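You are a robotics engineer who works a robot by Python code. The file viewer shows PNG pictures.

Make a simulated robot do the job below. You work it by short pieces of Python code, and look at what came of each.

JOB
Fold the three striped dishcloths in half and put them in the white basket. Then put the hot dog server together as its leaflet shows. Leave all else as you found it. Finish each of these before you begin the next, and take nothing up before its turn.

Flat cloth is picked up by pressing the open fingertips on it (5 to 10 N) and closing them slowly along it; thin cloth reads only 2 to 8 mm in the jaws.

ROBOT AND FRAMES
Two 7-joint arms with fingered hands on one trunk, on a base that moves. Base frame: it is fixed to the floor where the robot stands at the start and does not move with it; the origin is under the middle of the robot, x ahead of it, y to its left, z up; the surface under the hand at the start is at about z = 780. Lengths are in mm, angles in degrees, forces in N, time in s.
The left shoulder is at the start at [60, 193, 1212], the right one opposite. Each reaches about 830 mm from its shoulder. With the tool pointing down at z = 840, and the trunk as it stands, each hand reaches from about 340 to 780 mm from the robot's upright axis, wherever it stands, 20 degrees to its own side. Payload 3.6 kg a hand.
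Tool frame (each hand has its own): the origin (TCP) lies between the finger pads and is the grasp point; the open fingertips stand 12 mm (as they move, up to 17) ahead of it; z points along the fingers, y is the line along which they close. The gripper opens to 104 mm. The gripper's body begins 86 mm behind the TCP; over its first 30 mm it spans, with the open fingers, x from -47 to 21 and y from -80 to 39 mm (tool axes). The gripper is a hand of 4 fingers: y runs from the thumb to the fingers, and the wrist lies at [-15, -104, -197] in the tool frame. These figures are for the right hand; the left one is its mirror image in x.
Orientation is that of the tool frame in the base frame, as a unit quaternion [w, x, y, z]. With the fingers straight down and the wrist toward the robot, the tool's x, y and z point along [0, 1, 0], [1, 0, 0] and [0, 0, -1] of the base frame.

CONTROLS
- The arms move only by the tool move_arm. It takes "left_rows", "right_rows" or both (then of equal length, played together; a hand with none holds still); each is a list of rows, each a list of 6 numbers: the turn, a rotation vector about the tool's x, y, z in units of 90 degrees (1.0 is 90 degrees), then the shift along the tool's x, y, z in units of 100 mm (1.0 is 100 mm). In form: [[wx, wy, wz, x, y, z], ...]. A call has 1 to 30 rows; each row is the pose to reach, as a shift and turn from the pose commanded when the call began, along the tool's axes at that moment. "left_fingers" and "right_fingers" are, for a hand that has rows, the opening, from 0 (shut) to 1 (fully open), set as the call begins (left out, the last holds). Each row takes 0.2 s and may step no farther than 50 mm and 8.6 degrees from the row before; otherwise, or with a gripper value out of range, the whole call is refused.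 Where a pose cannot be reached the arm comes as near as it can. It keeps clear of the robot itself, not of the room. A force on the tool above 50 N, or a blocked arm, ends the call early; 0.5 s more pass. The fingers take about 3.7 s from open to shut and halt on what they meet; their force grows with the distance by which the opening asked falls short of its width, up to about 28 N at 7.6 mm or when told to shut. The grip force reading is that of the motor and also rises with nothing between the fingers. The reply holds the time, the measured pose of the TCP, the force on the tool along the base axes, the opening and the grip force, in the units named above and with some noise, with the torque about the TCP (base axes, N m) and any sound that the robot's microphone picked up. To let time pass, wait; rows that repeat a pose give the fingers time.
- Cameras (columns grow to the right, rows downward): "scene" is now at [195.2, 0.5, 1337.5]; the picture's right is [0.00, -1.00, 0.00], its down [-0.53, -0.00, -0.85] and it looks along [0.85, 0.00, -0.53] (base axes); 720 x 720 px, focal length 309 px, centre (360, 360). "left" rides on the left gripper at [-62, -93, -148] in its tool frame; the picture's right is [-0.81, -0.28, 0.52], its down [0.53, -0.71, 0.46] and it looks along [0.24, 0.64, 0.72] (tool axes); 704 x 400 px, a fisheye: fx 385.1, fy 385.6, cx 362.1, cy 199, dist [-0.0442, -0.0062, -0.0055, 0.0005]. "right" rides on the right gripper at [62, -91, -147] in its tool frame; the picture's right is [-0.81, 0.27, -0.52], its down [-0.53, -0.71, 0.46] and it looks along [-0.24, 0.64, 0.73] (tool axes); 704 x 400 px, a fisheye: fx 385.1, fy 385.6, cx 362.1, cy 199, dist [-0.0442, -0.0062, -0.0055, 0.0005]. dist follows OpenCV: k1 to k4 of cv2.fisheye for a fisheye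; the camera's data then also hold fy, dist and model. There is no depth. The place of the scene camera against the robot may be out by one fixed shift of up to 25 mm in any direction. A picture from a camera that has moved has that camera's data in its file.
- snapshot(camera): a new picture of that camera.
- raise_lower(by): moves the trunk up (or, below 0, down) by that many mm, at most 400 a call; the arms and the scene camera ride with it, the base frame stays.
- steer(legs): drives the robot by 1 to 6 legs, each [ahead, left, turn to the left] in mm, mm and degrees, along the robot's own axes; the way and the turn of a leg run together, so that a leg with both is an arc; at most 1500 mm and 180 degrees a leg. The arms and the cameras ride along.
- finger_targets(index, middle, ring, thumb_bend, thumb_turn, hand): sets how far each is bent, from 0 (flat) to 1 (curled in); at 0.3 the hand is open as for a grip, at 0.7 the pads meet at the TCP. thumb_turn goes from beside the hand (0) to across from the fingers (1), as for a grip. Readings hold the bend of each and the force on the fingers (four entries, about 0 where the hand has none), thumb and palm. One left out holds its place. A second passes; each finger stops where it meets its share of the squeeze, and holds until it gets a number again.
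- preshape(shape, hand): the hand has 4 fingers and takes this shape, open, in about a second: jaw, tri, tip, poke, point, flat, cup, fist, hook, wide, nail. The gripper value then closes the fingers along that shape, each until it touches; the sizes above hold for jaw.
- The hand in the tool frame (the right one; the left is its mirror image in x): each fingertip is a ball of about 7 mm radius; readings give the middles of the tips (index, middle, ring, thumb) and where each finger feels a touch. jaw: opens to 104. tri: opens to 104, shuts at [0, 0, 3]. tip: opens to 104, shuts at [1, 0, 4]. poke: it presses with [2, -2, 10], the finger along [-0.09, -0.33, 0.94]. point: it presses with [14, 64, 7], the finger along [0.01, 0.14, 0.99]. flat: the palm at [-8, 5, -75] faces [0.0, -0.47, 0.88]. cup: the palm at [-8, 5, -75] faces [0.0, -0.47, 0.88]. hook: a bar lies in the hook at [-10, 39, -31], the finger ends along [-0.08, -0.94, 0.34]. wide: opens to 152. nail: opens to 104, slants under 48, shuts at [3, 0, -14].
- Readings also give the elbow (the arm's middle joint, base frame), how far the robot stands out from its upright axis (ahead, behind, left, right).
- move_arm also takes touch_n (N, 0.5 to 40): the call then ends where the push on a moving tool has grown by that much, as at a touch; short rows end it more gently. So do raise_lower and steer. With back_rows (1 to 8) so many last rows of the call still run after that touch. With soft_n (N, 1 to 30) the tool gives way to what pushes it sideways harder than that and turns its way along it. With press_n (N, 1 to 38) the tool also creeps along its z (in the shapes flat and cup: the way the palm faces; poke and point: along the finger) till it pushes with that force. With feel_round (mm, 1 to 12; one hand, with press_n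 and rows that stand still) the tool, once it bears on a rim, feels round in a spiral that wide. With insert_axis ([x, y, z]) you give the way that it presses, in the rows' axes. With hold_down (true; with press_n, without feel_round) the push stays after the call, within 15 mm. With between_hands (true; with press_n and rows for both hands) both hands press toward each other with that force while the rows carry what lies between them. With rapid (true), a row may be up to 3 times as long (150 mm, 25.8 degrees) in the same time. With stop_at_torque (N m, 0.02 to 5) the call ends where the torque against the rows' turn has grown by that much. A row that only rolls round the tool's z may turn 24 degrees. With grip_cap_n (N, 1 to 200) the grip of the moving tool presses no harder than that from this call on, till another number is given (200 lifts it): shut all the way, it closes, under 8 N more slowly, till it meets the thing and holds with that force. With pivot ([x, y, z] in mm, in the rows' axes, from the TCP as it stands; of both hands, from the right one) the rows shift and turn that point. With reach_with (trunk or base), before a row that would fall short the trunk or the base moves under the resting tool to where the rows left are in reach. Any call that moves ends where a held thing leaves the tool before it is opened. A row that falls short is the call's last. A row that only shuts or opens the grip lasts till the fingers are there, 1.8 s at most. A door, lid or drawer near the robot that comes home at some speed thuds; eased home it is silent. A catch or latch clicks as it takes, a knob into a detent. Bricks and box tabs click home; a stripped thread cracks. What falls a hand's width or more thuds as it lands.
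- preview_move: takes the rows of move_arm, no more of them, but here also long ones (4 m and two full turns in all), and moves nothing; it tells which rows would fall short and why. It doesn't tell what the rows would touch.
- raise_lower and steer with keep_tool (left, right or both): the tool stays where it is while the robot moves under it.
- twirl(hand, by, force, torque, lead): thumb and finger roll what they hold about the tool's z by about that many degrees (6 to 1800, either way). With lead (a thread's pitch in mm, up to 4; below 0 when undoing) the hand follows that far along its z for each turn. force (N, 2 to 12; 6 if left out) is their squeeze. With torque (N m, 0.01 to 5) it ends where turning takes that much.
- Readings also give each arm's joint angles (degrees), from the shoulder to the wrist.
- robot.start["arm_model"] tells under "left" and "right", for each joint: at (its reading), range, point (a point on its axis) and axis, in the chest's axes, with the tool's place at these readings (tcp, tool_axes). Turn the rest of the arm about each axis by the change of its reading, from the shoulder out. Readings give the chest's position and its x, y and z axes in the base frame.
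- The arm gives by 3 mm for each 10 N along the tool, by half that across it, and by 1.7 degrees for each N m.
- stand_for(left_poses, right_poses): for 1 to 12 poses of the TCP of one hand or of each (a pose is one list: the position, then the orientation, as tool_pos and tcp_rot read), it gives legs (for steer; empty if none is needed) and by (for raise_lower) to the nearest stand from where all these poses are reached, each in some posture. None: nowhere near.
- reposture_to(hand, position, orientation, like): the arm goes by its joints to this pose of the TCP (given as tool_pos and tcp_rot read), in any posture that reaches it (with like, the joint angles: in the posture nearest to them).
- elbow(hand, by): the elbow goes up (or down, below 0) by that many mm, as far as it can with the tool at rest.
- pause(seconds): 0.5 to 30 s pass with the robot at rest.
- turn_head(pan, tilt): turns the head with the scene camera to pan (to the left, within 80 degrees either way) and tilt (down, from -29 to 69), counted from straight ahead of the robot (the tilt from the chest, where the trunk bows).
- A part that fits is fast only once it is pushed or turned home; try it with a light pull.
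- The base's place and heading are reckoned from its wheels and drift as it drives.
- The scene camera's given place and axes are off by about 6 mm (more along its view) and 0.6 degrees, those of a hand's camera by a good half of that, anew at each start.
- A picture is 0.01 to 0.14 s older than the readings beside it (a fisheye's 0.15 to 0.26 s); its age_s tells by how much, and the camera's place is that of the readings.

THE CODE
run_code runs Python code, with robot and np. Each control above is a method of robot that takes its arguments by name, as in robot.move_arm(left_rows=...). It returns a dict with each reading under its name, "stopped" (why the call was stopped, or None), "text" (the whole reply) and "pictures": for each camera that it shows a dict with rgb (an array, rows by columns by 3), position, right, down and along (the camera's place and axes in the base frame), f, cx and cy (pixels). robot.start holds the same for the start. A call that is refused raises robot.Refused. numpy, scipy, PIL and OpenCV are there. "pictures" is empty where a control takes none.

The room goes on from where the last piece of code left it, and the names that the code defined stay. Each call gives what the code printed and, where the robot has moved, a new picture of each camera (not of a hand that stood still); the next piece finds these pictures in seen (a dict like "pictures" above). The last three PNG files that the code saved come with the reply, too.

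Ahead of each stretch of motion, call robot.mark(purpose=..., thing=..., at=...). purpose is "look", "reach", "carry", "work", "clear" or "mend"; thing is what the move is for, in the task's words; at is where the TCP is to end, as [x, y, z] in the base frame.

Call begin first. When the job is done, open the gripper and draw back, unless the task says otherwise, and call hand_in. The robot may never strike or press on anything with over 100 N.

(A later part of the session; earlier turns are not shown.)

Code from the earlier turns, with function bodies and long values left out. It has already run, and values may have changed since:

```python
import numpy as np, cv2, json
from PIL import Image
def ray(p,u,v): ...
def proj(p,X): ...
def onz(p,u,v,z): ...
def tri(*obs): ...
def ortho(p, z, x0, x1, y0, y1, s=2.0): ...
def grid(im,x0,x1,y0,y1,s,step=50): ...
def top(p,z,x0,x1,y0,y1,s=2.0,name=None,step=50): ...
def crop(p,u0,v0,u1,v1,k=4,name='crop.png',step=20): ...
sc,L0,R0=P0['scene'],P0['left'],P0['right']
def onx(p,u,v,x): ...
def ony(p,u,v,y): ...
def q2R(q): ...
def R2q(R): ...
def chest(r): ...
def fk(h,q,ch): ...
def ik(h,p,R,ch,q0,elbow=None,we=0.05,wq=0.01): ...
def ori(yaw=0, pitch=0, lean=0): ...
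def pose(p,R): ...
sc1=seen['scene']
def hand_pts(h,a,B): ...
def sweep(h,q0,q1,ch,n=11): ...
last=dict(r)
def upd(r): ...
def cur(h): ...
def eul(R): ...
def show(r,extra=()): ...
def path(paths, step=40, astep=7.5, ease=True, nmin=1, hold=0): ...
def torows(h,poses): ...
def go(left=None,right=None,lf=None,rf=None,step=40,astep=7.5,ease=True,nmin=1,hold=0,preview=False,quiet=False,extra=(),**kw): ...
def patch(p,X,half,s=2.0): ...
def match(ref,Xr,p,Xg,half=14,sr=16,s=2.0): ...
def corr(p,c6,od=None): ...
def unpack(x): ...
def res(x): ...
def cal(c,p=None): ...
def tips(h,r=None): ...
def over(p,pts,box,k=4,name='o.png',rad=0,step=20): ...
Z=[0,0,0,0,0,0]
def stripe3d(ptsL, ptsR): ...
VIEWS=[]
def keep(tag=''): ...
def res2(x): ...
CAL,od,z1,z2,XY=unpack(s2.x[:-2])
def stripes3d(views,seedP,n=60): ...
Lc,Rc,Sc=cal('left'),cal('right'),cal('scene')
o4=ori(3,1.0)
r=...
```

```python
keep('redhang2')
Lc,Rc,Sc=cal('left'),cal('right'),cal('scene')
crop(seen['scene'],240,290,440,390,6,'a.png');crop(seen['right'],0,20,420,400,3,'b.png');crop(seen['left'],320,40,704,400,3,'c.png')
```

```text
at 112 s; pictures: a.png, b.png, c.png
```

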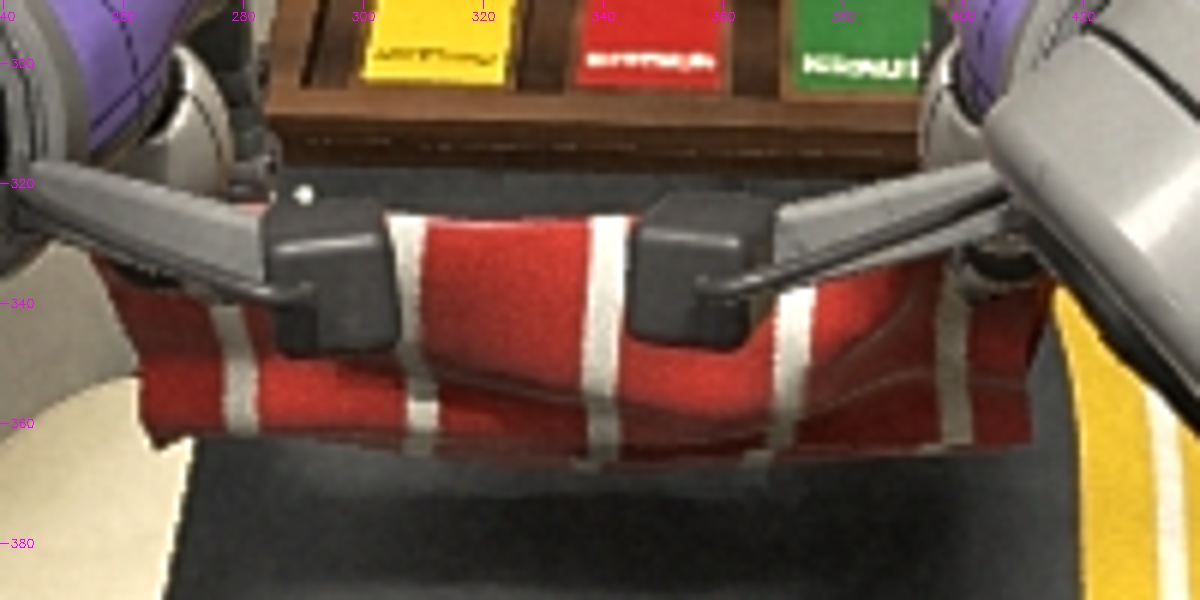

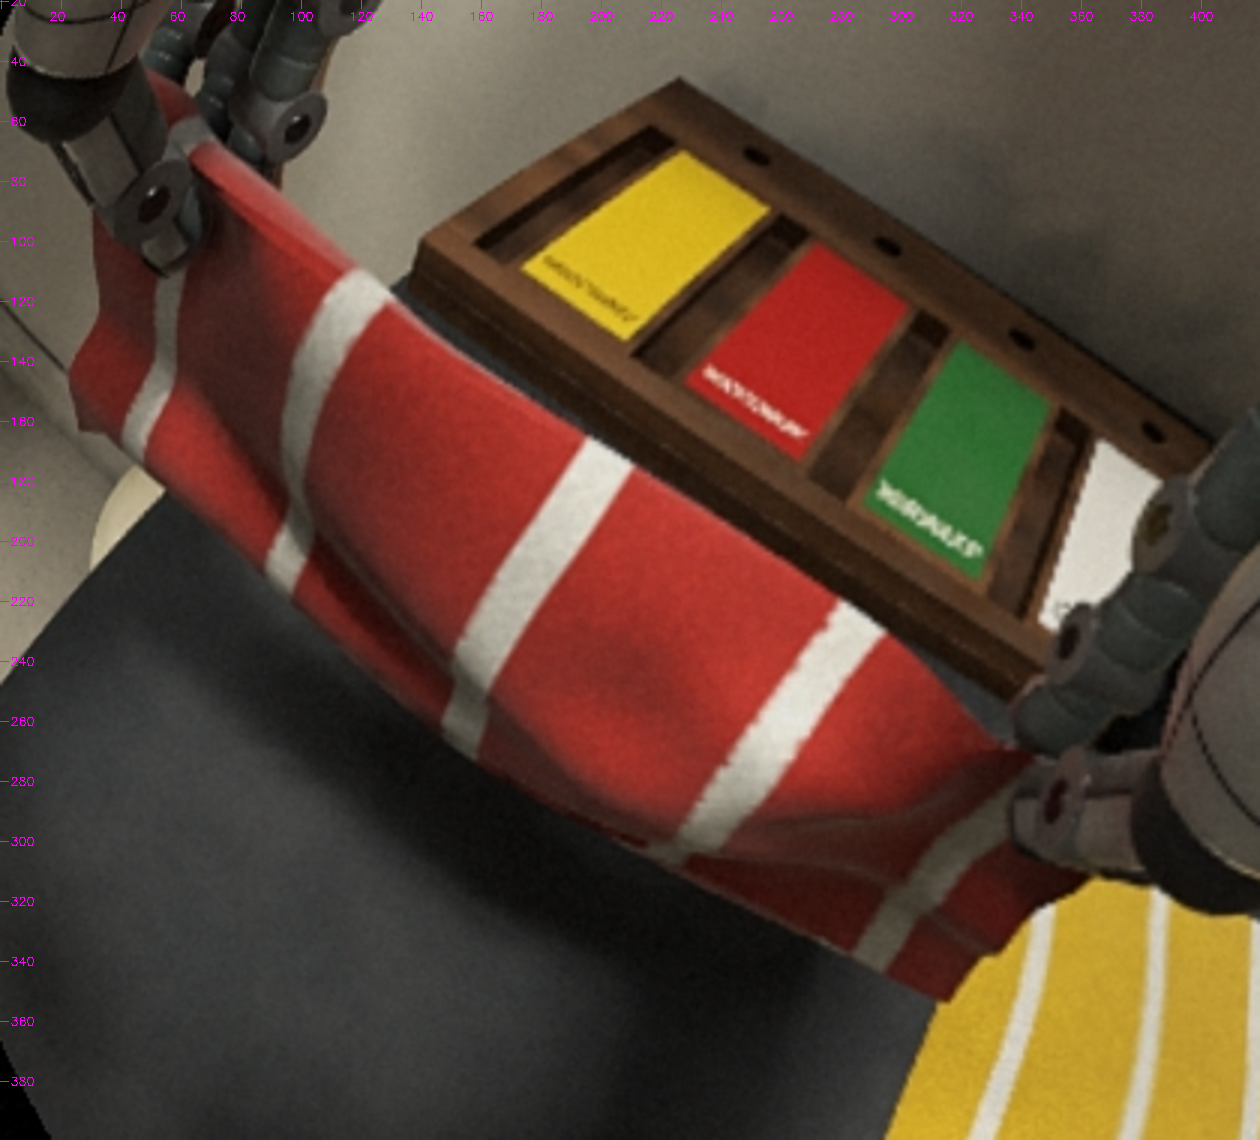

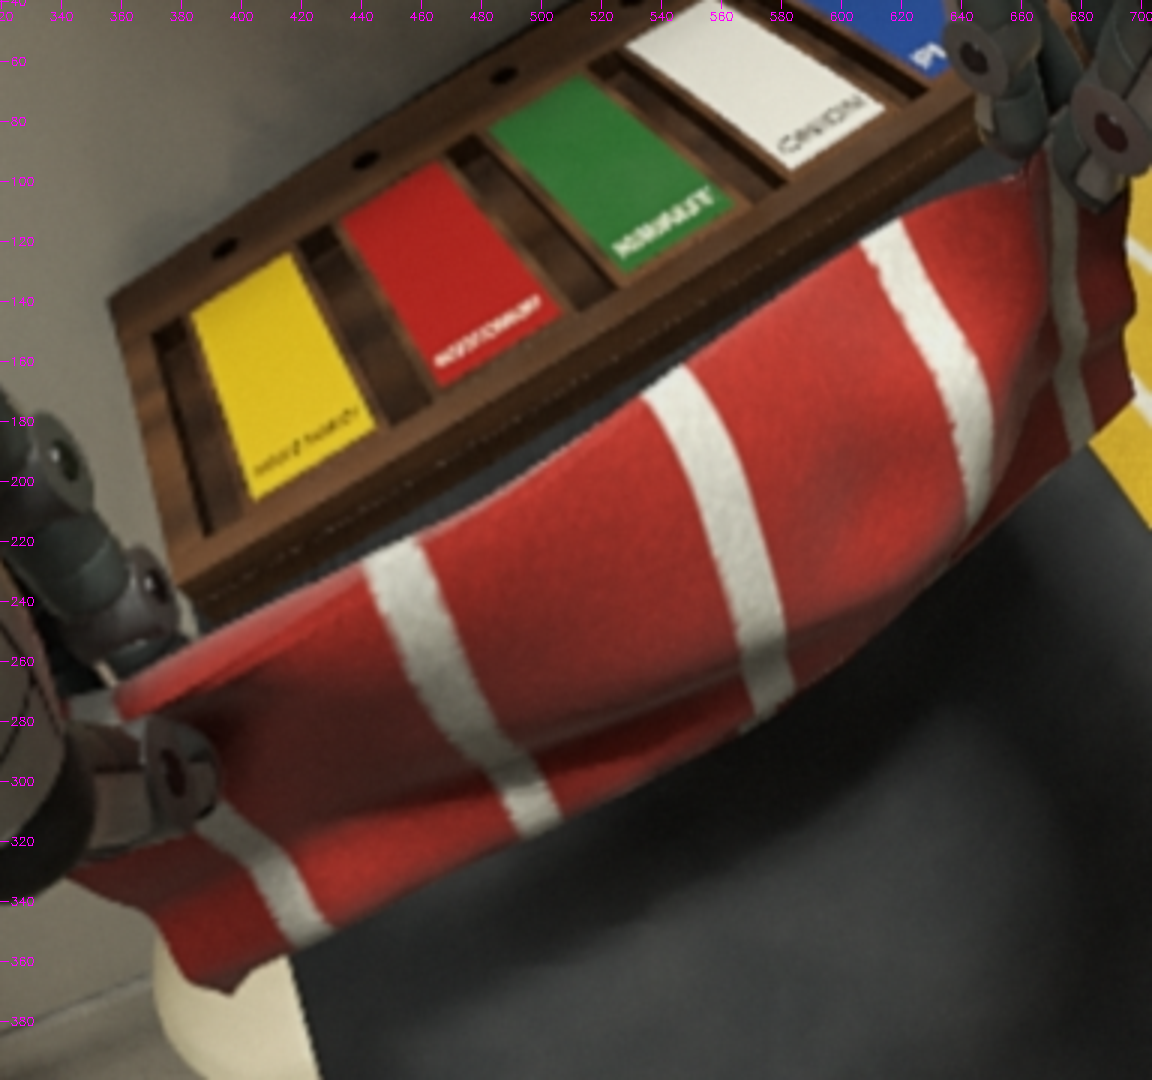

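```python
print('c',tri((Lc,396,370),(Rc,27,163),(Sc,265.5,364)))
print('b1',tri((Lc,424,352),(Rc,44,170),(Sc,280,362)))
print('b2',tri((Lc,501,315),(Rc,93,216),(Sc,309.5,364)))
print('b3',tri((Lc,577,276),(Rc,153,268),(Sc,339,366)))
print('b5',tri((Lc,680,188),(Rc,288,341),(Sc,399,364)))
print('c',tri((Lc,697,171),(Rc,315,353),(Sc,411,363)))
print('top',tri((Lc,450,223),(Rc,124,114)),tri((Lc,541,165),(Rc,203,170)))
```

```text
c (array([428.6, 384.9, 870.9]), array([0.3, 1.1, 1.3]))
b1 (array([422.5, 356.5, 888.9]), array([0. , 0.5, 0.4]))
b2 (array([422.5, 308.4, 884.9]), array([1.4, 0.7, 1.7]))
b3 (array([418. , 259.3, 885.6]), array([1.2, 1.1, 2.3]))
b5 (array([430.1, 162.3, 872.6]), array([0.7, 0.3, 0.5]))
c (array([430. , 142.7, 874.9]), array([0.4, 0.4, 0.2]))
top (array([429.5, 301.8, 966.5]), array([0.1, 0.1])) (array([433.8, 255. , 962.1]), array([0.3, 0.3]))
at 112 s; pictures: none, as the robot has not moved
```

```python
bx,by=-40.7,214
def two(x,yc,z,p,d=183,yaw=0): return ((x,yc+d/2,z),ori(yaw,p)),((x,yc-d/2,z),ori(yaw,p))
W=[two(490,190,1100,25),two(545,60,1290,40),two(560,-10,1400,45)]
go(left=[w[0] for w in W],right=[w[1] for w in W],step=30,preview=True)
# the same poses at the basket, seen from a base at (150,-4)
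dx,dy=150-bx,-4-by
for w in (two(835-dx,-228-dy,1330,42),two(725-dx,-228-dy,1225,15)):
    ch=chest(last)
    for h,t,q0,el in(('left',w[0],last['left_joint angles'],[250,400,1150]),('right',w[1],last['right_joint angles'],[250,-30,1100])):
        q,e,er,pts=ik(h,np.array(t[0]),t[1],ch,np.array(q0),np.array(el),0.02)
        print(h,q,round(e,1),'elbow',pts[3]+[dx,dy,0],'wrist',pts[5]+[dx,dy,0])
```

```text
19 rows: every row is in reach
left fingertips at the last pose, as now bent (base frame): [[562.0, 75.0, 1396.0], [563.0, 92.0, 1397.0], [561.0, 109.0, 1399.0], [551.0, 80.0, 1386.0]]
right fingertips at the last pose, as now bent (base frame): [[561.0, -96.0, 1395.0], [563.0, -113.0, 1396.0], [560.0, -131.0, 1399.0], [550.0, -103.0, 1384.0]]
left [115.9 -17.1 -44.3  57.   -2.9 -77.9  47.3] 0.1 elbow [ 502.6   82.  1241.4] wrist [ 625.4 -121.4 1406.6]
right [ 96.7  14.9   9.4  86.   15.8 -82.1 -10.1] 0.0 elbow [ 506.9 -277.2 1148.9] wrist [ 625.4 -334.6 1406.6]
left [ 110.3  -13.7  -48.    75.3   17.5 -107.4   52.6] 0.0 elbow [ 509.7   98.1 1210.8] wrist [ 573.1 -121.5 1388.4]
right [  88.5   23.     6.1  101.1   23.  -115.    -1.3] 0.0 elbow [ 482.5 -316.8 1114.1] wrist [ 573.1 -334.6 1388.4]
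at 113 s; pictures: scene
```

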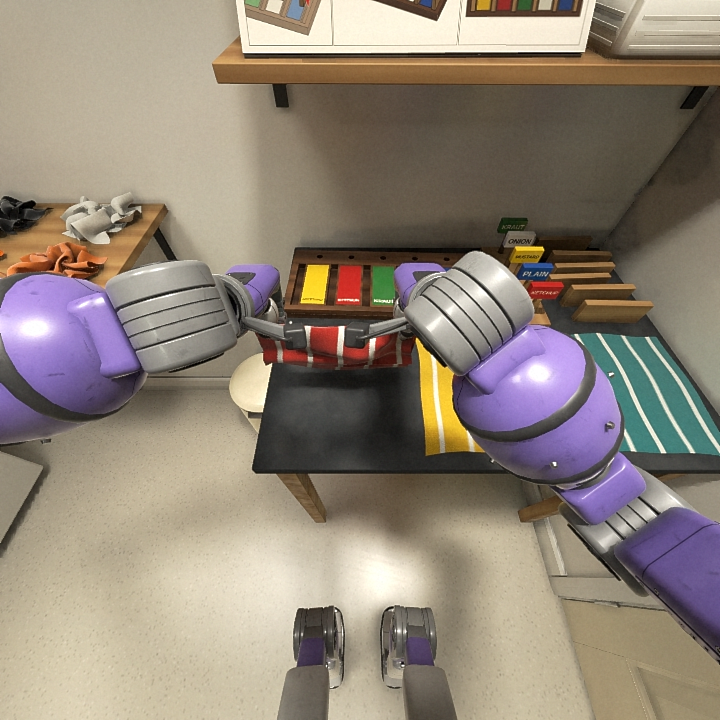

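```python
robot.mark(purpose='carry',thing='red dishcloth',at=[560,-100,1400])
r=upd(robot.raise_lower(by=90));show(r);print(r['chest axes'],r['trunk travel left (down, up)'])
W=[two(490,180,1160,25),two(535,60,1310,40),two(545,0,1400,45)]
t=go(left=[w[0] for w in W],right=[w[1] for w in W],step=30,preview=True)
if 'every row' in t:
    r=go(left=[w[0] for w in W],right=[w[1] for w in W],step=30)
    r=upd(robot.turn_head(pan=-28,tilt=18))
```

```text
t 114.4 stopped None | base [-40.7, 214.1, 0.3] chest [-52.2, 217.6, 1312.2] out [520.0, 260.0, 440.0, 270.0]
  left [440.0, 349.6, 1046.1] ypl [ 0.1 11.9  0.3] F [-0.1, 0.6, 0.5] w 2.8 g 7.0 elb [136.0, 580.0, 1108.0] q [43, 36, -42, 121, 16, -86, 51]
  right [439.5, 166.4, 1047.0] ypl [ 0.2 12.1 -0.1] F [-1.1, 0.5, -0.1] w 0.0 g 12.0 elb [117.0, 16.0, 1034.0] q [32, 4, -28, 117, -8, -93, 27]
[[0.9904, 0.0022, -0.1383], [-0.0023, 1.0, 0.0], [0.1383, 0.0004, 0.9904]] [-532.0, 4.0]
17 rows: every row is in reach
left fingertips at the last pose, as now bent (base frame): [[546.0, 85.0, 1399.0], [547.0, 102.0, 1400.0], [544.0, 119.0, 1402.0], [535.0, 90.0, 1389.0]]
right fingertips at the last pose, as now bent (base frame): [[546.0, -84.0, 1399.0], [549.0, -101.0, 1401.0], [545.0, -119.0, 1403.0], [535.0, -91.0, 1389.0]]
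t 118.8 stopped None | base [-40.7, 214.1, 0.3] chest [-52.5, 217.7, 1312.4] out [600.0, 260.0, 260.0, 420.0]
  left [544.5, 90.9, 1401.4] ypl [-0.  44.9 -0. ] F [-0.2, -0.2, -0.1] w 2.8 g 7.5 elb [274.0, 363.0, 1346.0] q [102, -4, -65, 79, 10, -88, 65]
  right [545.6, -91.2, 1402.9] ypl [-0.  44.7 -0. ] F [-0.2, 0.3, -0.9] w 0.0 g 12.2 elb [217.0, -135.0, 1206.0] q [69, 31, -2, 103, 28, -80, 9]
  * left joints allow a turn about the tool's z of [110.0, -50.0]
  * right joints allow a turn about the tool's z of [50.0, -130.0]
at 121 s; pictures: scene, right, left
```

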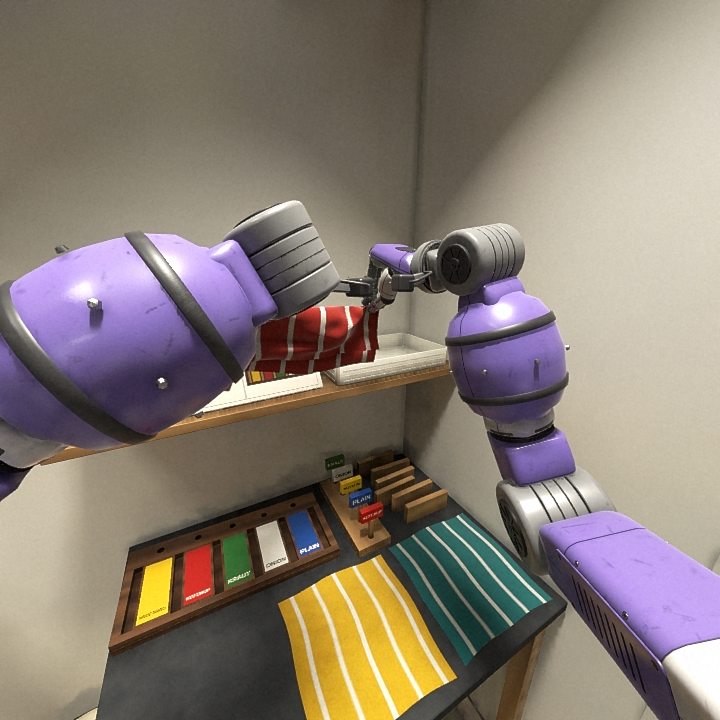

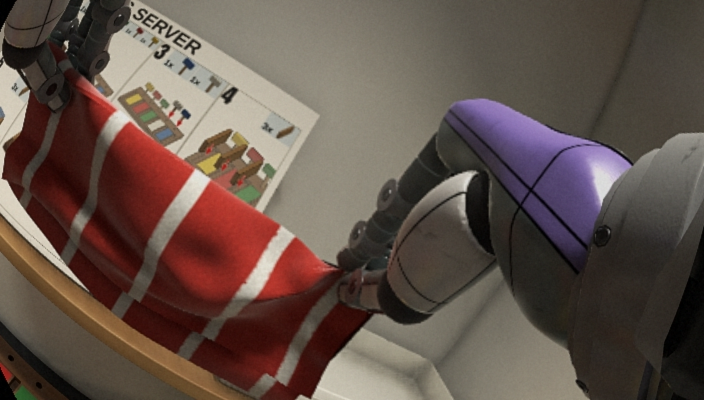

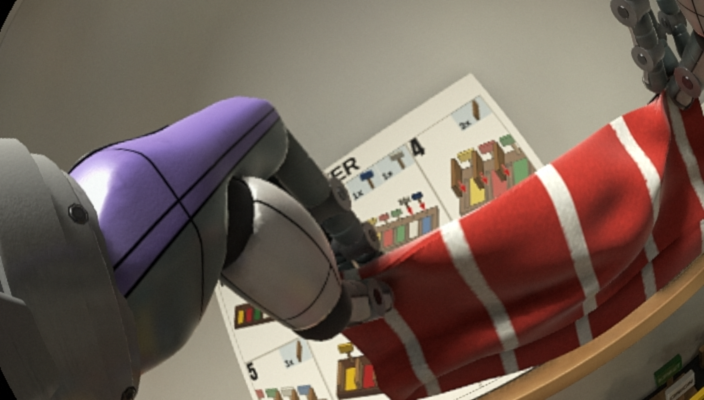

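```python
keep('redhigh')
Lc,Rc,Sc=cal('left'),cal('right'),cal('scene')
print(Sc['position'])
crop(seen['scene'],230,280,460,400,6,'a.png');crop(seen['right'],0,40,460,400,3,'b.png');crop(seen['left'],320,80,704,400,3,'c.png')
```

```text
[  87.   172.6 1470.5]
at 121 s; pictures: a.png, b.png, c.png
```

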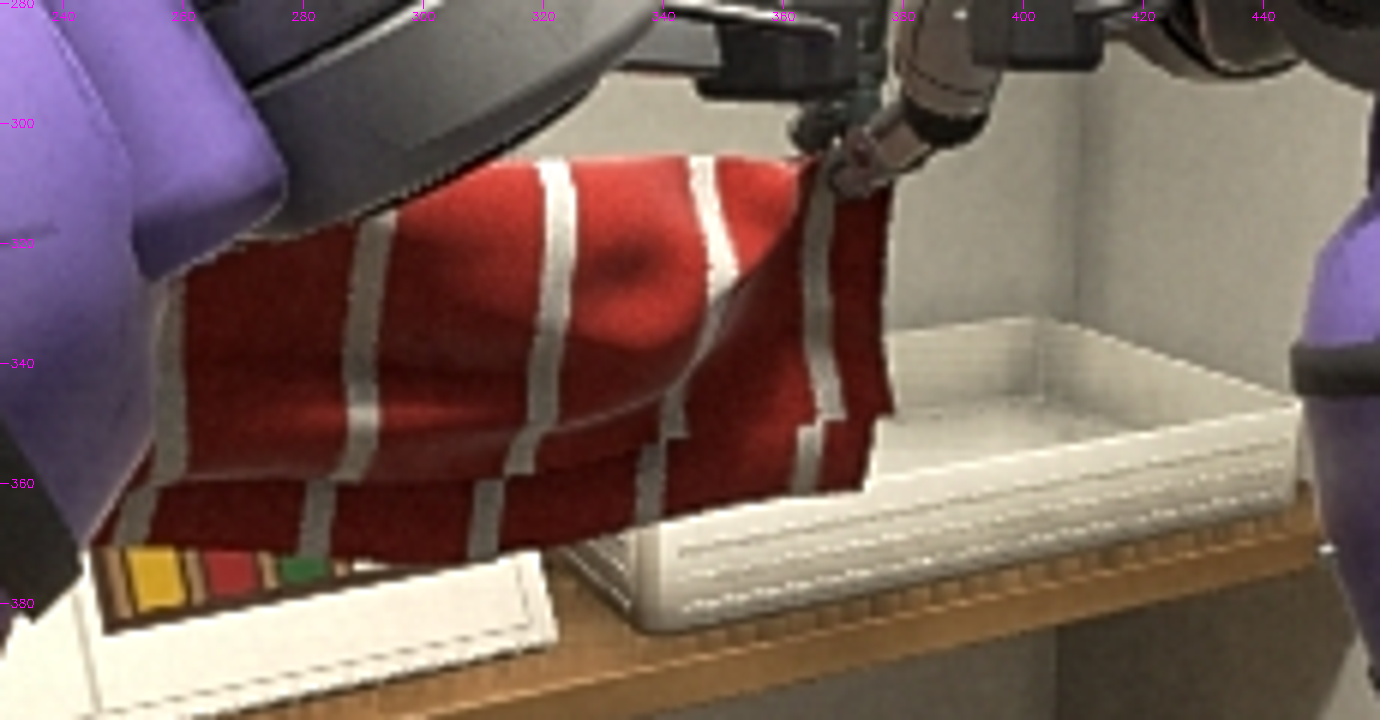

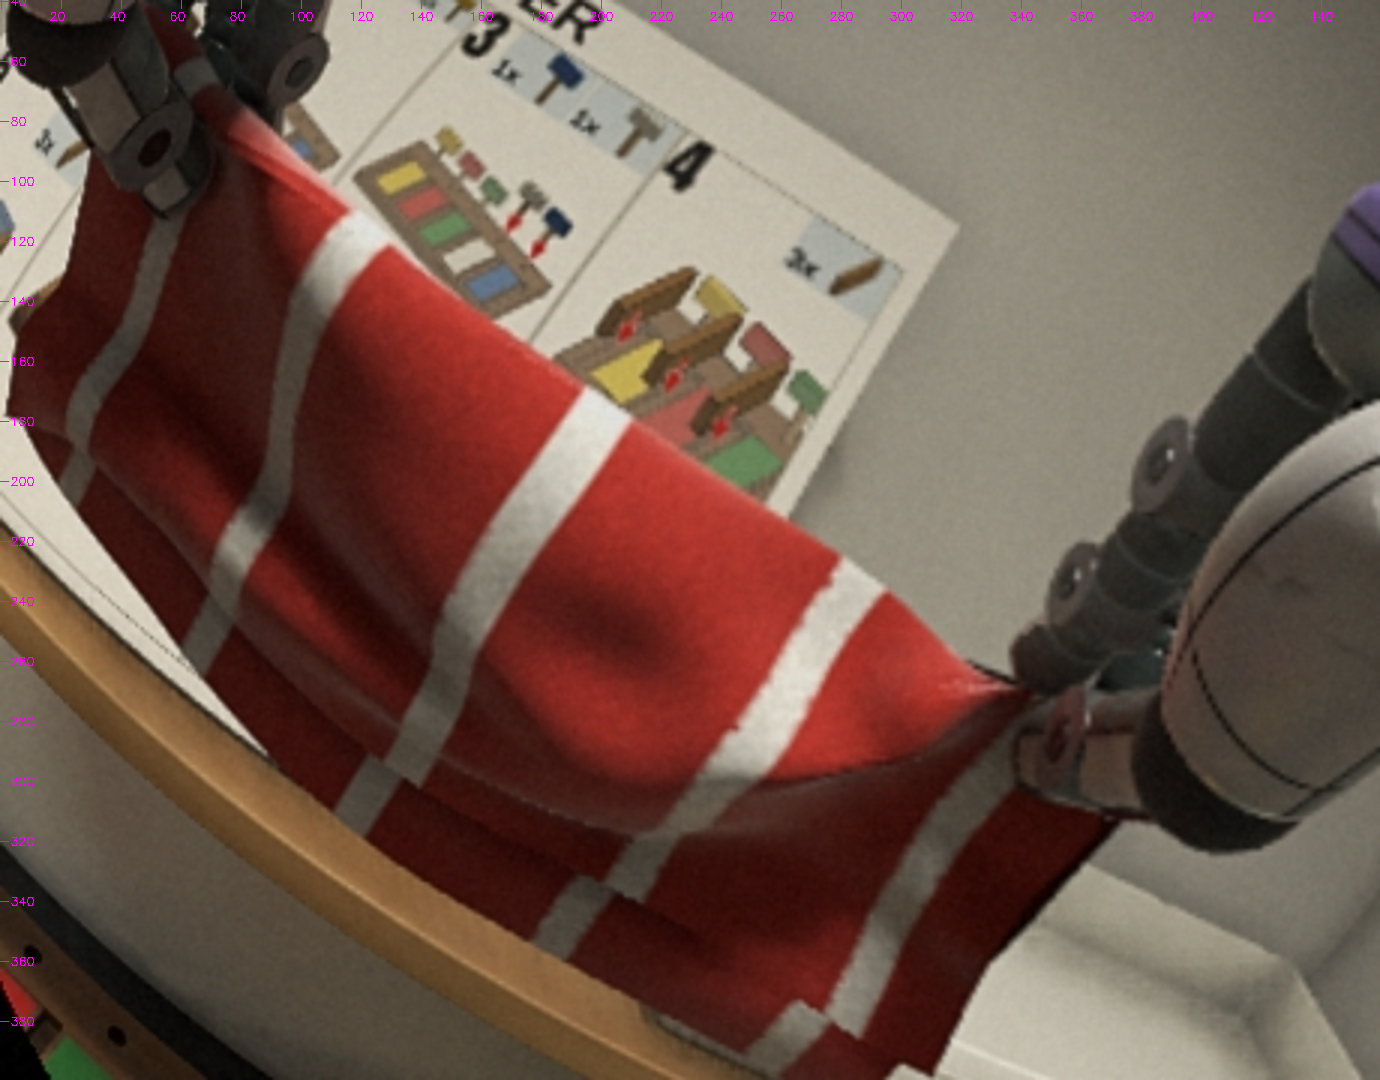

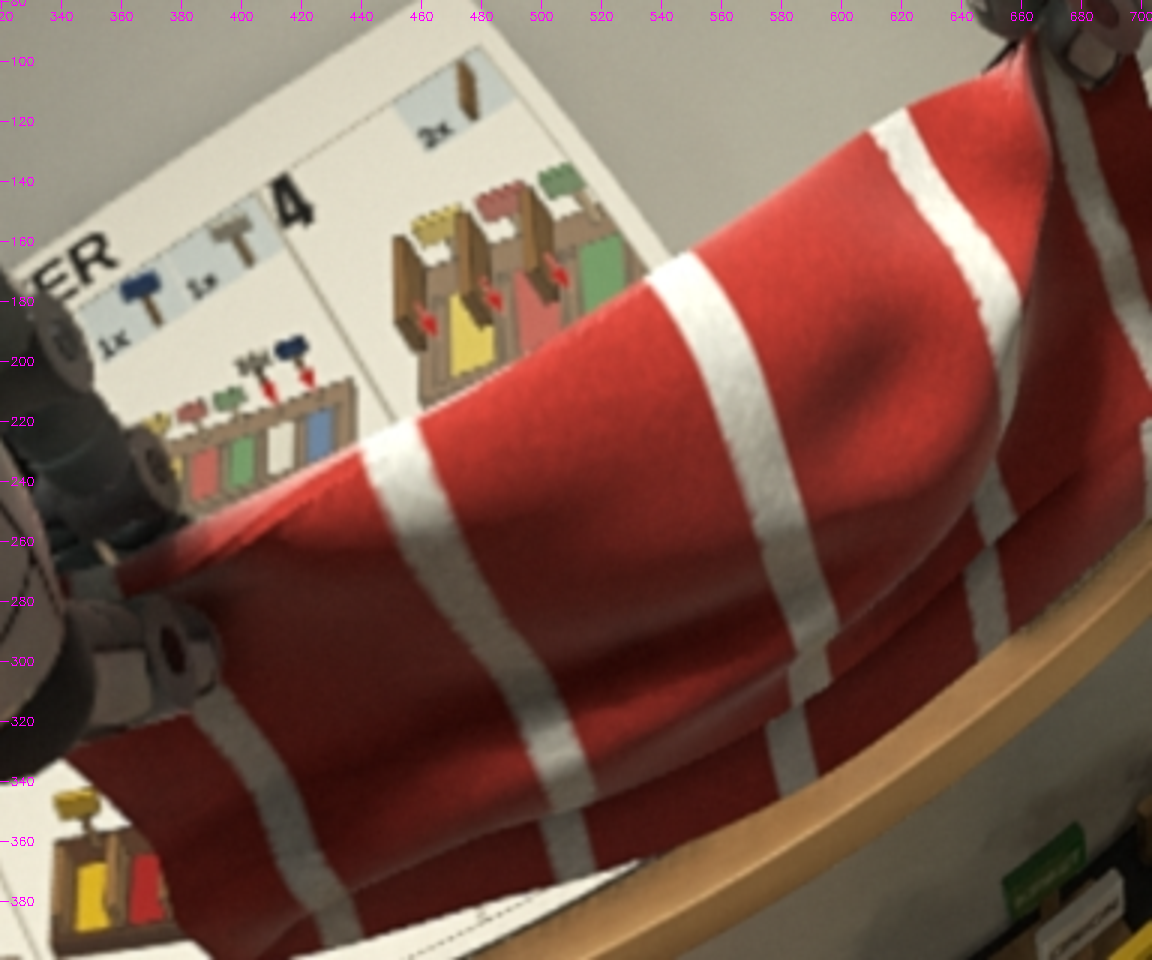

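```python
print('n2',tri((Lc,510,351),(Rc,75,243),(Sc,288,359)),'f2',tri((Lc,511,372),(Rc,65,261),(Sc,281.5,372)))
print('n3',tri((Lc,590,311),(Rc,134,296),(Sc,316,358.5)),'f3',tri((Lc,586,342),(Rc,116,313),(Sc,309.5,372)))
print('n4',tri((Lc,654,256),(Rc,208,336),(Sc,341.5,352.5)),'f4',tri((Lc,650,296),(Rc,184,357),(Sc,337.5,366.5)))
print('n5',tri((Rc,281,381),(Sc,367.5,349)),'f5',tri((Rc,254,394),(Sc,363.5,361.5)))
print('n1',tri((Lc,430,381),(Rc,25,188),(Sc,258,359)),'f1',tri((Lc,434,394),(Rc,22,206),(Sc,251.5,370)))
s0=corr(sc,CAL['scene'],od)
print('basket FL top',tri((Sc,338,367),(s0,423,241.5)),'FL bot',tri((Sc,339,385),(s0,421,275)),'FR top',tri((Sc,446,347),(s0,643,242)),'BR top',tri((Sc,402,332.5),(s0,565,221)),'leaflet',tri((Sc,322,386),(s0,398,271.5)))
for z in(1248,1252): print([onz(s0,u,v,z) for u,v in [(422,241.5),(644,242),(566,221),(405,221)]])
```

```text
n2 (array([ 556.9,   52.3, 1315.4]), array([1.2, 1.1, 0.2])) f2 (array([ 570.5,   60.9, 1289.9]), array([0.7, 0.4, 0.4]))
n3 (array([ 559.7,    3.4, 1308.4]), array([1.4, 1.2, 0.6])) f3 (array([ 569.4,   12.1, 1281.8]), array([2. , 0.8, 1.3]))
n4 (array([ 562.3,  -46.7, 1311.3]), array([2.4, 0.9, 1.7])) f4 (array([ 566.9,  -39.6, 1283.9]), array([1. , 0.4, 1. ]))
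n5 (array([ 557.7,  -96.1, 1311.1]), array([1.1, 1.1])) f5 (array([ 563.2,  -89.8, 1286.8]), array([0.1, 0.1]))
n1 (array([ 550.6,   99.2, 1324.8]), array([0.7, 0.8, 0.2])) f1 (array([ 565.9,  108.3, 1303.3]), array([0.3, 0.3, 0.2]))
basket FL top (array([ 648.6,  -75.9, 1251.9]), array([0.5, 0.5])) FL bot (array([ 659.5,  -81.2, 1204. ]), array([1.2, 1.2])) FR top (array([ 662.3, -388.5, 1249.6]), array([0.3, 0.3])) BR top (array([ 850. , -383.5, 1249.7]), array([0.1, 0.1])) leaflet (array([ 675.6,  -48.3, 1203.4]), array([0., 0.]))
[array([ 669.9,  -78.9, 1248. ]), array([ 669.7, -396.1, 1248. ]), array([ 861.8, -392.8, 1248. ]), array([ 857.4,  -77.6, 1248. ])]
[array([ 650.1,  -75.1, 1252. ]), array([ 649.9, -378.7, 1252. ]), array([ 833.8, -375.5, 1252. ]), array([ 829.6,  -73.9, 1252. ])]
at 121 s; pictures: none, as the robot has not moved
```

```python
print('wall',onz(s0,516,400,780),onz(corr(sc1,CAL['scene'],od),634,492,780),'shelf',onz(s0,662.5,281,1203),onz(s0,400,281,1203))
ch=chest(last)
for BX in (170,200):
  dx,dy=BX-bx,-4-by
  for w in (two(815-dx,-226-dy,1335,40),two(720-dx,-226-dy,1228,10)):
    for h,t,q0,el in(('left',w[0],last['left_joint angles'],[274,363,1346]),('right',w[1],last['right_joint angles'],[250,-60,1200])):
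        q,e,er,pts=ik(h,np.array(t[0]),t[1],ch,np.array(q0),np.array(el),0.02)
        print(BX,h,q,round(e,1),'elbow',pts[3]+[dx,dy,0],'wrist',pts[5]+[dx,dy,0])
dx,dy=170-bx,-4-by
W=[two(815-dx,-226-dy,1335,40),two(770-dx,-226-dy,1280,25),two(720-dx,-226-dy,1228,10)]
go(left=[w[0] for w in W],right=[w[1] for w in W],step=30,preview=True)
```

```text
wall [ 881.8 -431.3  780. ] [ 287.6 -427.6  780. ] shelf [ 633.7 -416.5 1203. ] [ 631.4  -46.5 1203. ]
170 left [103.5  -6.2 -75.9  62.8  17.3 -74.   70.4] 0.0 elbow [ 482.6  131.2 1347.1] wrist [ 608.3 -119.5 1419. ]
170 right [ 67.3  14.9   9.9  90.3  17.5 -75.5  -9.8] 0.0 elbow [ 451.6 -277.6 1181.8] wrist [ 608.2 -332.6 1418.9]
170 left [102.7  -3.4 -78.3  72.   45.9 -88.3  71.3] 0.0 elbow [ 485.8  146.  1341.9] wrist [ 582.9 -119.5 1404.1]
170 right [  62.6   13.9   12.7   98.    12.2 -108.3  -10.8] 0.0 elbow [ 441.  -273.5 1158.8] wrist [ 582.9 -332.6 1404.1]
200 left [102.9  -3.7 -75.6  72.2  16.8 -80.8  72.2] 0.0 elbow [ 515.2  144.2 1344.4] wrist [ 608.3 -119.5 1419. ]
200 right [ 64.6  14.   12.6  98.2  17.4 -81.  -10.2] 0.0 elbow [ 475.9 -274.3 1168.2] wrist [ 608.2 -332.6 1419. ]
200 left [102.4  -1.7 -77.9  80.1  46.  -93.1  75.7] 0.0 elbow [ 517.1  155.1 1340.5] wrist [ 582.9 -119.5 1404.1]
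200 right [  60.3   12.7   15.5  105.3   11.6 -113.6  -12.2] 0.0 elbow [ 465.5 -268.8 1147.4] wrist [ 582.9 -332.6 1404.1]
9 rows: every row is in reach
left fingertips at the last pose, as now bent (base frame): [[509.0, 78.0, 1225.0], [510.0, 95.0, 1225.0], [509.0, 112.0, 1228.0], [495.0, 83.0, 1224.0]]
right fingertips at the last pose, as now bent (base frame): [[508.0, -93.0, 1225.0], [512.0, -110.0, 1224.0], [510.0, -128.0, 1228.0], [495.0, -100.0, 1222.0]]
at 121 s; pictures: scene
```

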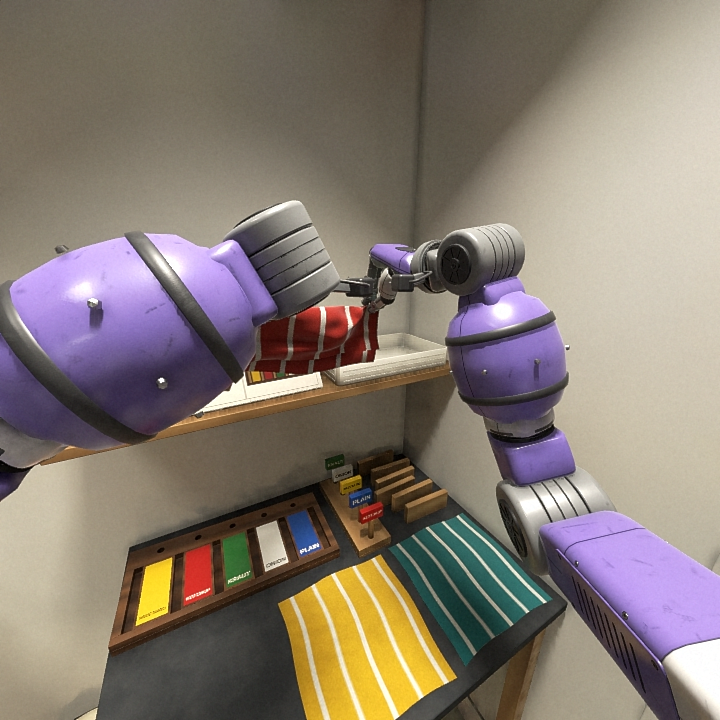

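```python
robot.mark(purpose='carry',thing='red dishcloth',at=[750,-305,1402])
r=upd(robot.elbow(hand='right',by=-25));show(r)
if r['stands out'][3]<=390:
    r=upd(robot.steer(legs=[[50,-212,0],[155,0,0]]));show(r)
```

```text
t 121.7 stopped None | base [-40.7, 214.1, 0.3] chest [-52.7, 217.4, 1312.4] out [600.0, 260.0, 260.0, 380.0]
  left [544.2, 90.7, 1401.9] ypl [-0.1 45.   0. ] F [0.1, -0.6, 0.3] w 2.8 g 7.2 elb [274.0, 363.0, 1346.0] q [102, -4, -65, 79, 10, -88, 64]
  right [545.2, -91.3, 1403.2] ypl [-0.  44.9 -0. ] F [0.0, -0.1, -1.1] w 0.0 g 12.0 elb [243.0, -73.0, 1196.0] q [70, 18, 9, 103, 20, -86, -5]
t 126.0 stopped None | base [165.4, 2.6, -0.5] chest [151.4, 1.6, 1312.4] out [600.0, 260.0, 260.0, 380.0]
  left [747.3, -129.1, 1402.5] ypl [-0.5 45.1  0.1] F [-0.1, -0.2, 0.4] w 2.8 g 7.2 elb [480.0, 145.0, 1346.0] q [102, -4, -65, 79, 10, -88, 64]
  right [746.8, -311.3, 1403.8] ypl [-0.4 44.9 -0. ] F [-0.3, -0.1, -0.4] w 0.0 g 12.1 elb [445.0, -291.0, 1196.0] q [70, 18, 9, 103, 20, -86, -5]
at 126 s; pictures: scene, right, left
```

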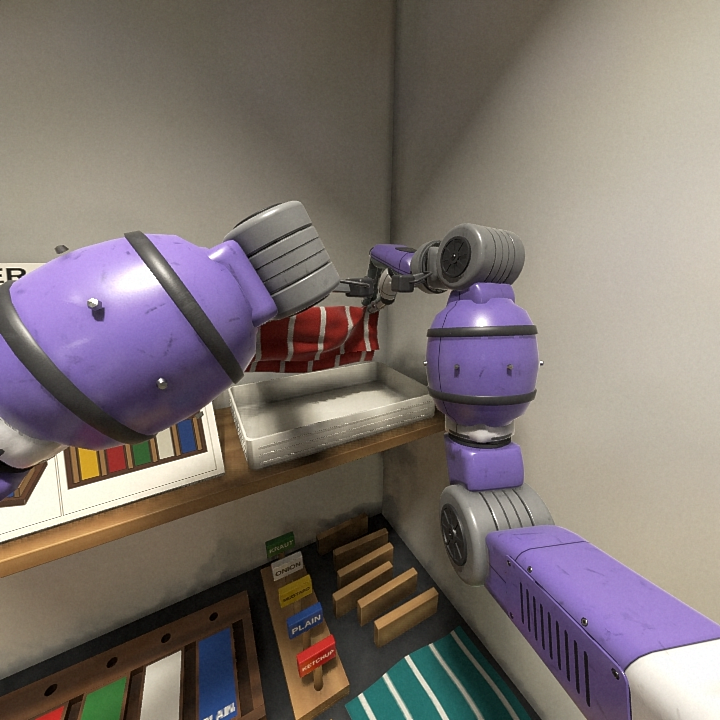

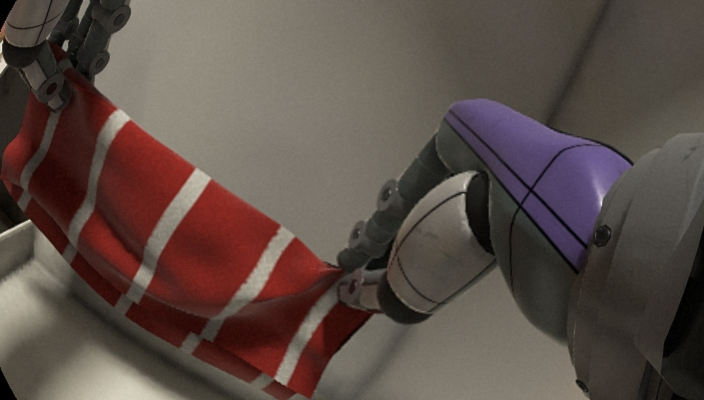

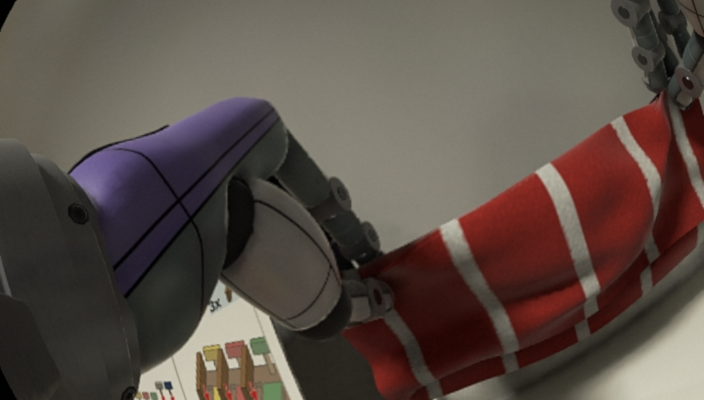

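```python
keep('overbasket')
Lc,Rc,Sc=cal('left'),cal('right'),cal('scene')
S1=cal('scene',VIEWS[-2][1]['scene'])
crop(seen['scene'],215,345,455,485,5,'a.png')
a=top(Sc,1250,620,900,-430,-40,2.5,None);b=top(Sc,1206,620,900,-430,-40,2.5,None)
Image.fromarray(np.hstack([a,b])).save('b.png')
```

```text
at 126 s; pictures: a.png, b.png
```

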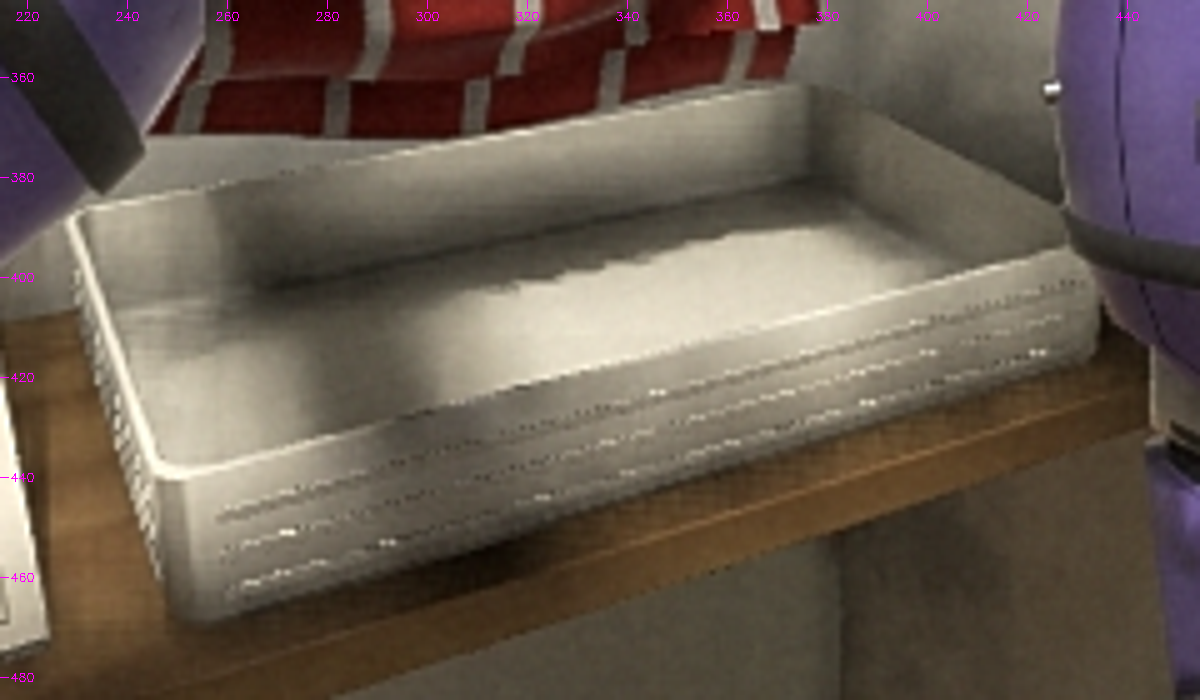

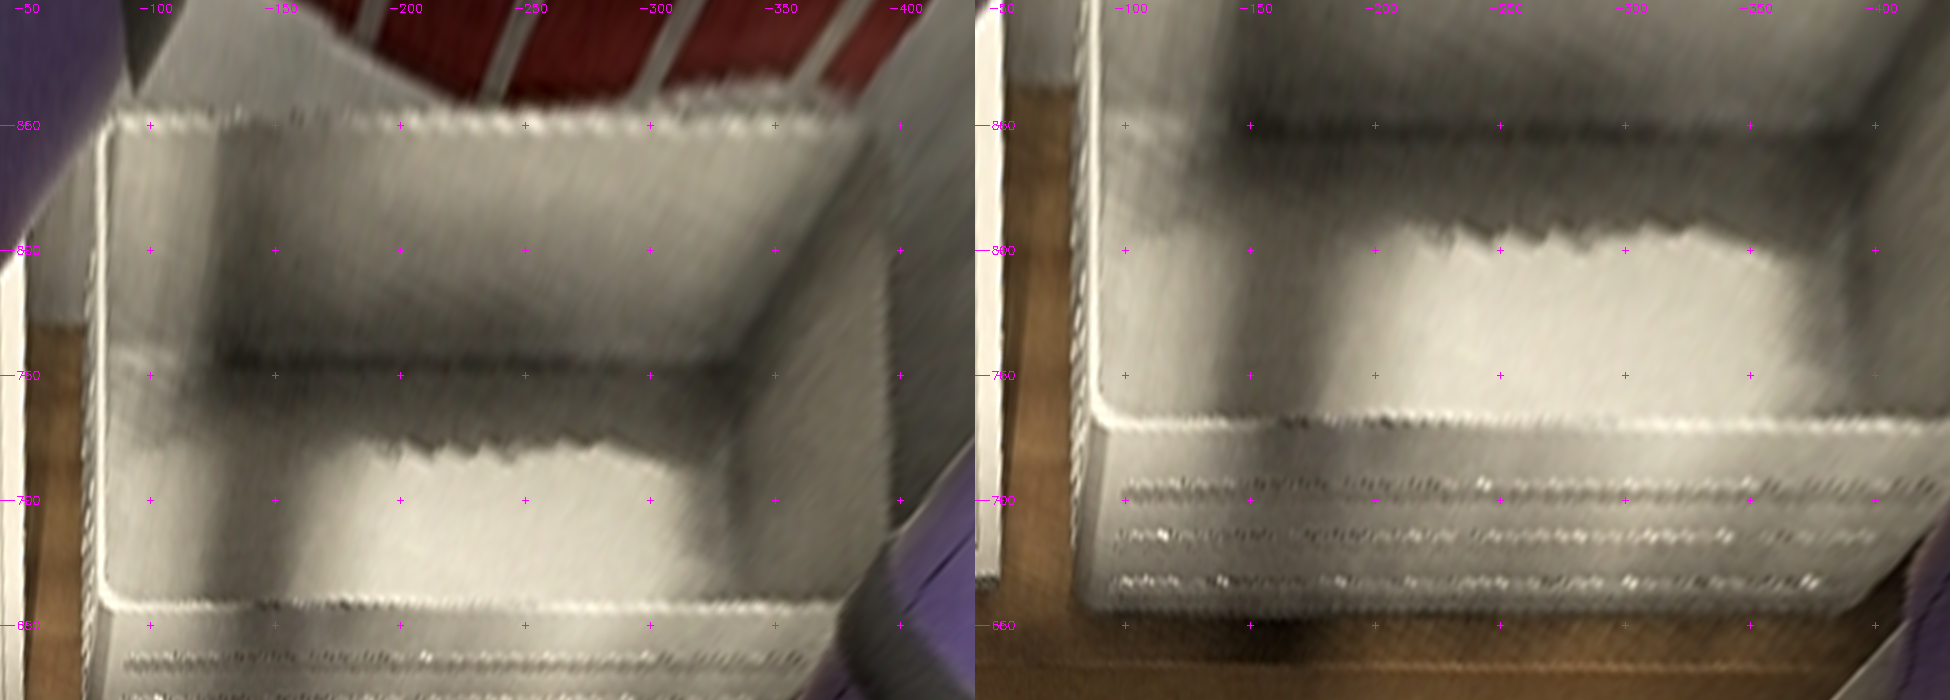

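```python
robot.mark(purpose='carry',thing='red dishcloth',at=[724,-327,1234])
W=[two(800,-235,1388,42),two(817,-236,1338,38),two(809,-236,1314,35),two(765,-236,1270,22),two(724,-236,1234,11)]
t=go(left=[w[0] for w in W],right=[w[1] for w in W],step=16,preview=True)
if 'every row' in t: r=go(left=[w[0] for w in W],right=[w[1] for w in W],step=16)
```

```text
17 rows: every row is in reach
left fingertips at the last pose, as now bent (base frame): [[724.0, -151.0, 1230.0], [725.0, -134.0, 1231.0], [725.0, -117.0, 1234.0], [710.0, -146.0, 1229.0]]
right fingertips at the last pose, as now bent (base frame): [[724.0, -321.0, 1230.0], [727.0, -338.0, 1230.0], [725.0, -356.0, 1234.0], [710.0, -328.0, 1228.0]]
t 131.3 stopped None | base [165.6, 2.6, -0.5] chest [152.8, 1.6, 1312.2] out [600.0, 260.0, 260.0, 400.0]
  left [724.8, -144.6, 1233.8] ypl [-0.2 10.9 -0. ] F [0.4, -0.4, 0.3] w 2.8 g 7.1 elb [476.0, 136.0, 1365.0] q [108, -5, -85, 67, 52, -83, 73]
  right [724.9, -327.6, 1233.9] ypl [ 0.1 11.2 -0.2] F [-0.3, 0.0, -0.1] w 0.0 g 12.1 elb [425.0, -308.0, 1168.0] q [63, 21, 7, 94, 21, -104, -5]
  * left joints allow a turn about the tool's z of [90.0, -30.0]
  * right joints allow a turn about the tool's z of [40.0, -90.0]
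at 131 s; pictures: scene, right, left
```

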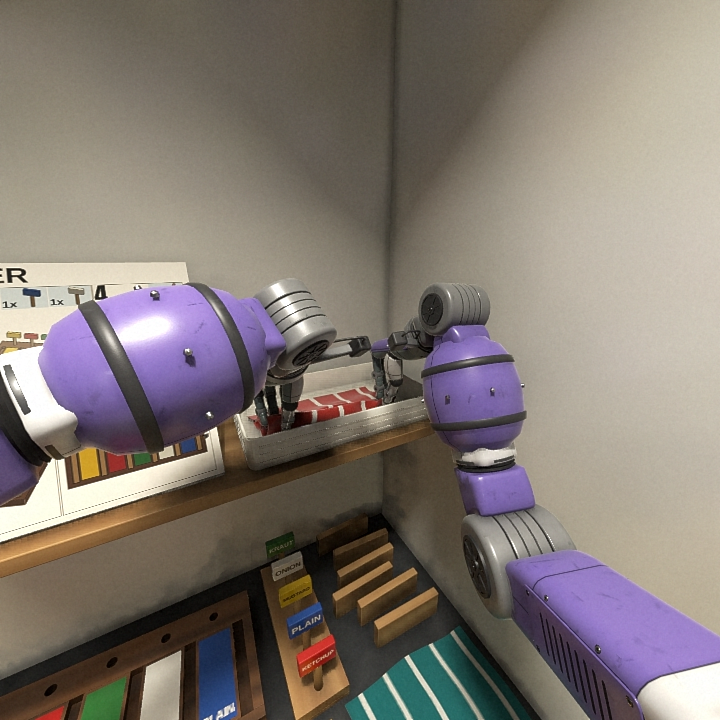

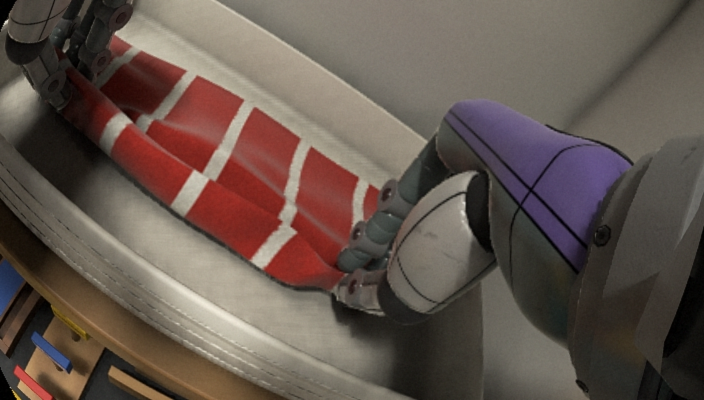

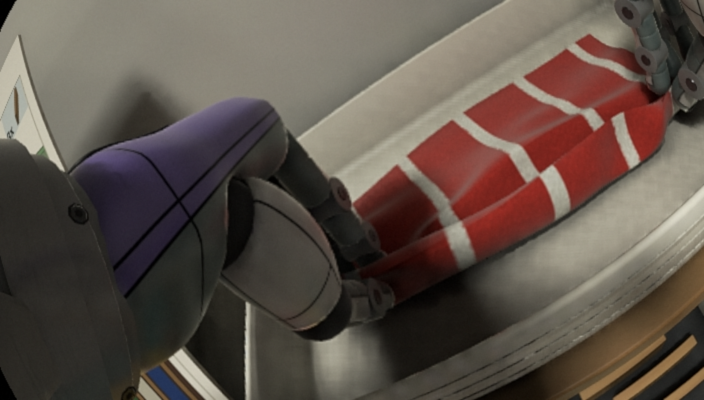

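```python
keep('redin')
Lc,Rc,Sc=cal('left'),cal('right'),cal('scene')
for n,a,b in [('f2',(404,161),(192,73)),('f3',(460,118),(249,103)),('f4',(517,82),(305,141)),('top3',(549,170),(197,177)),('bot3',(563,213),(179,211))]:
    print(n,tri((Lc,*a),(Rc,*b)))
crop(seen['right'],0,0,500,400,3,'b.png');crop(seen['left'],240,0,704,400,3,'c.png')
```

```text
f2 (array([ 815.8, -178.6, 1208.2]), array([0.4, 0.4]))
f3 (array([ 820.8, -226.6, 1209.5]), array([0.6, 0.6]))
f4 (array([ 820.7, -274.9, 1209. ]), array([0.5, 0.5]))
top3 (array([ 710.5, -239.4, 1240.4]), array([0.7, 0.7]))
bot3 (array([ 706.3, -238. , 1216.7]), array([0.3, 0.3]))
at 131 s; pictures: b.png, c.png
```

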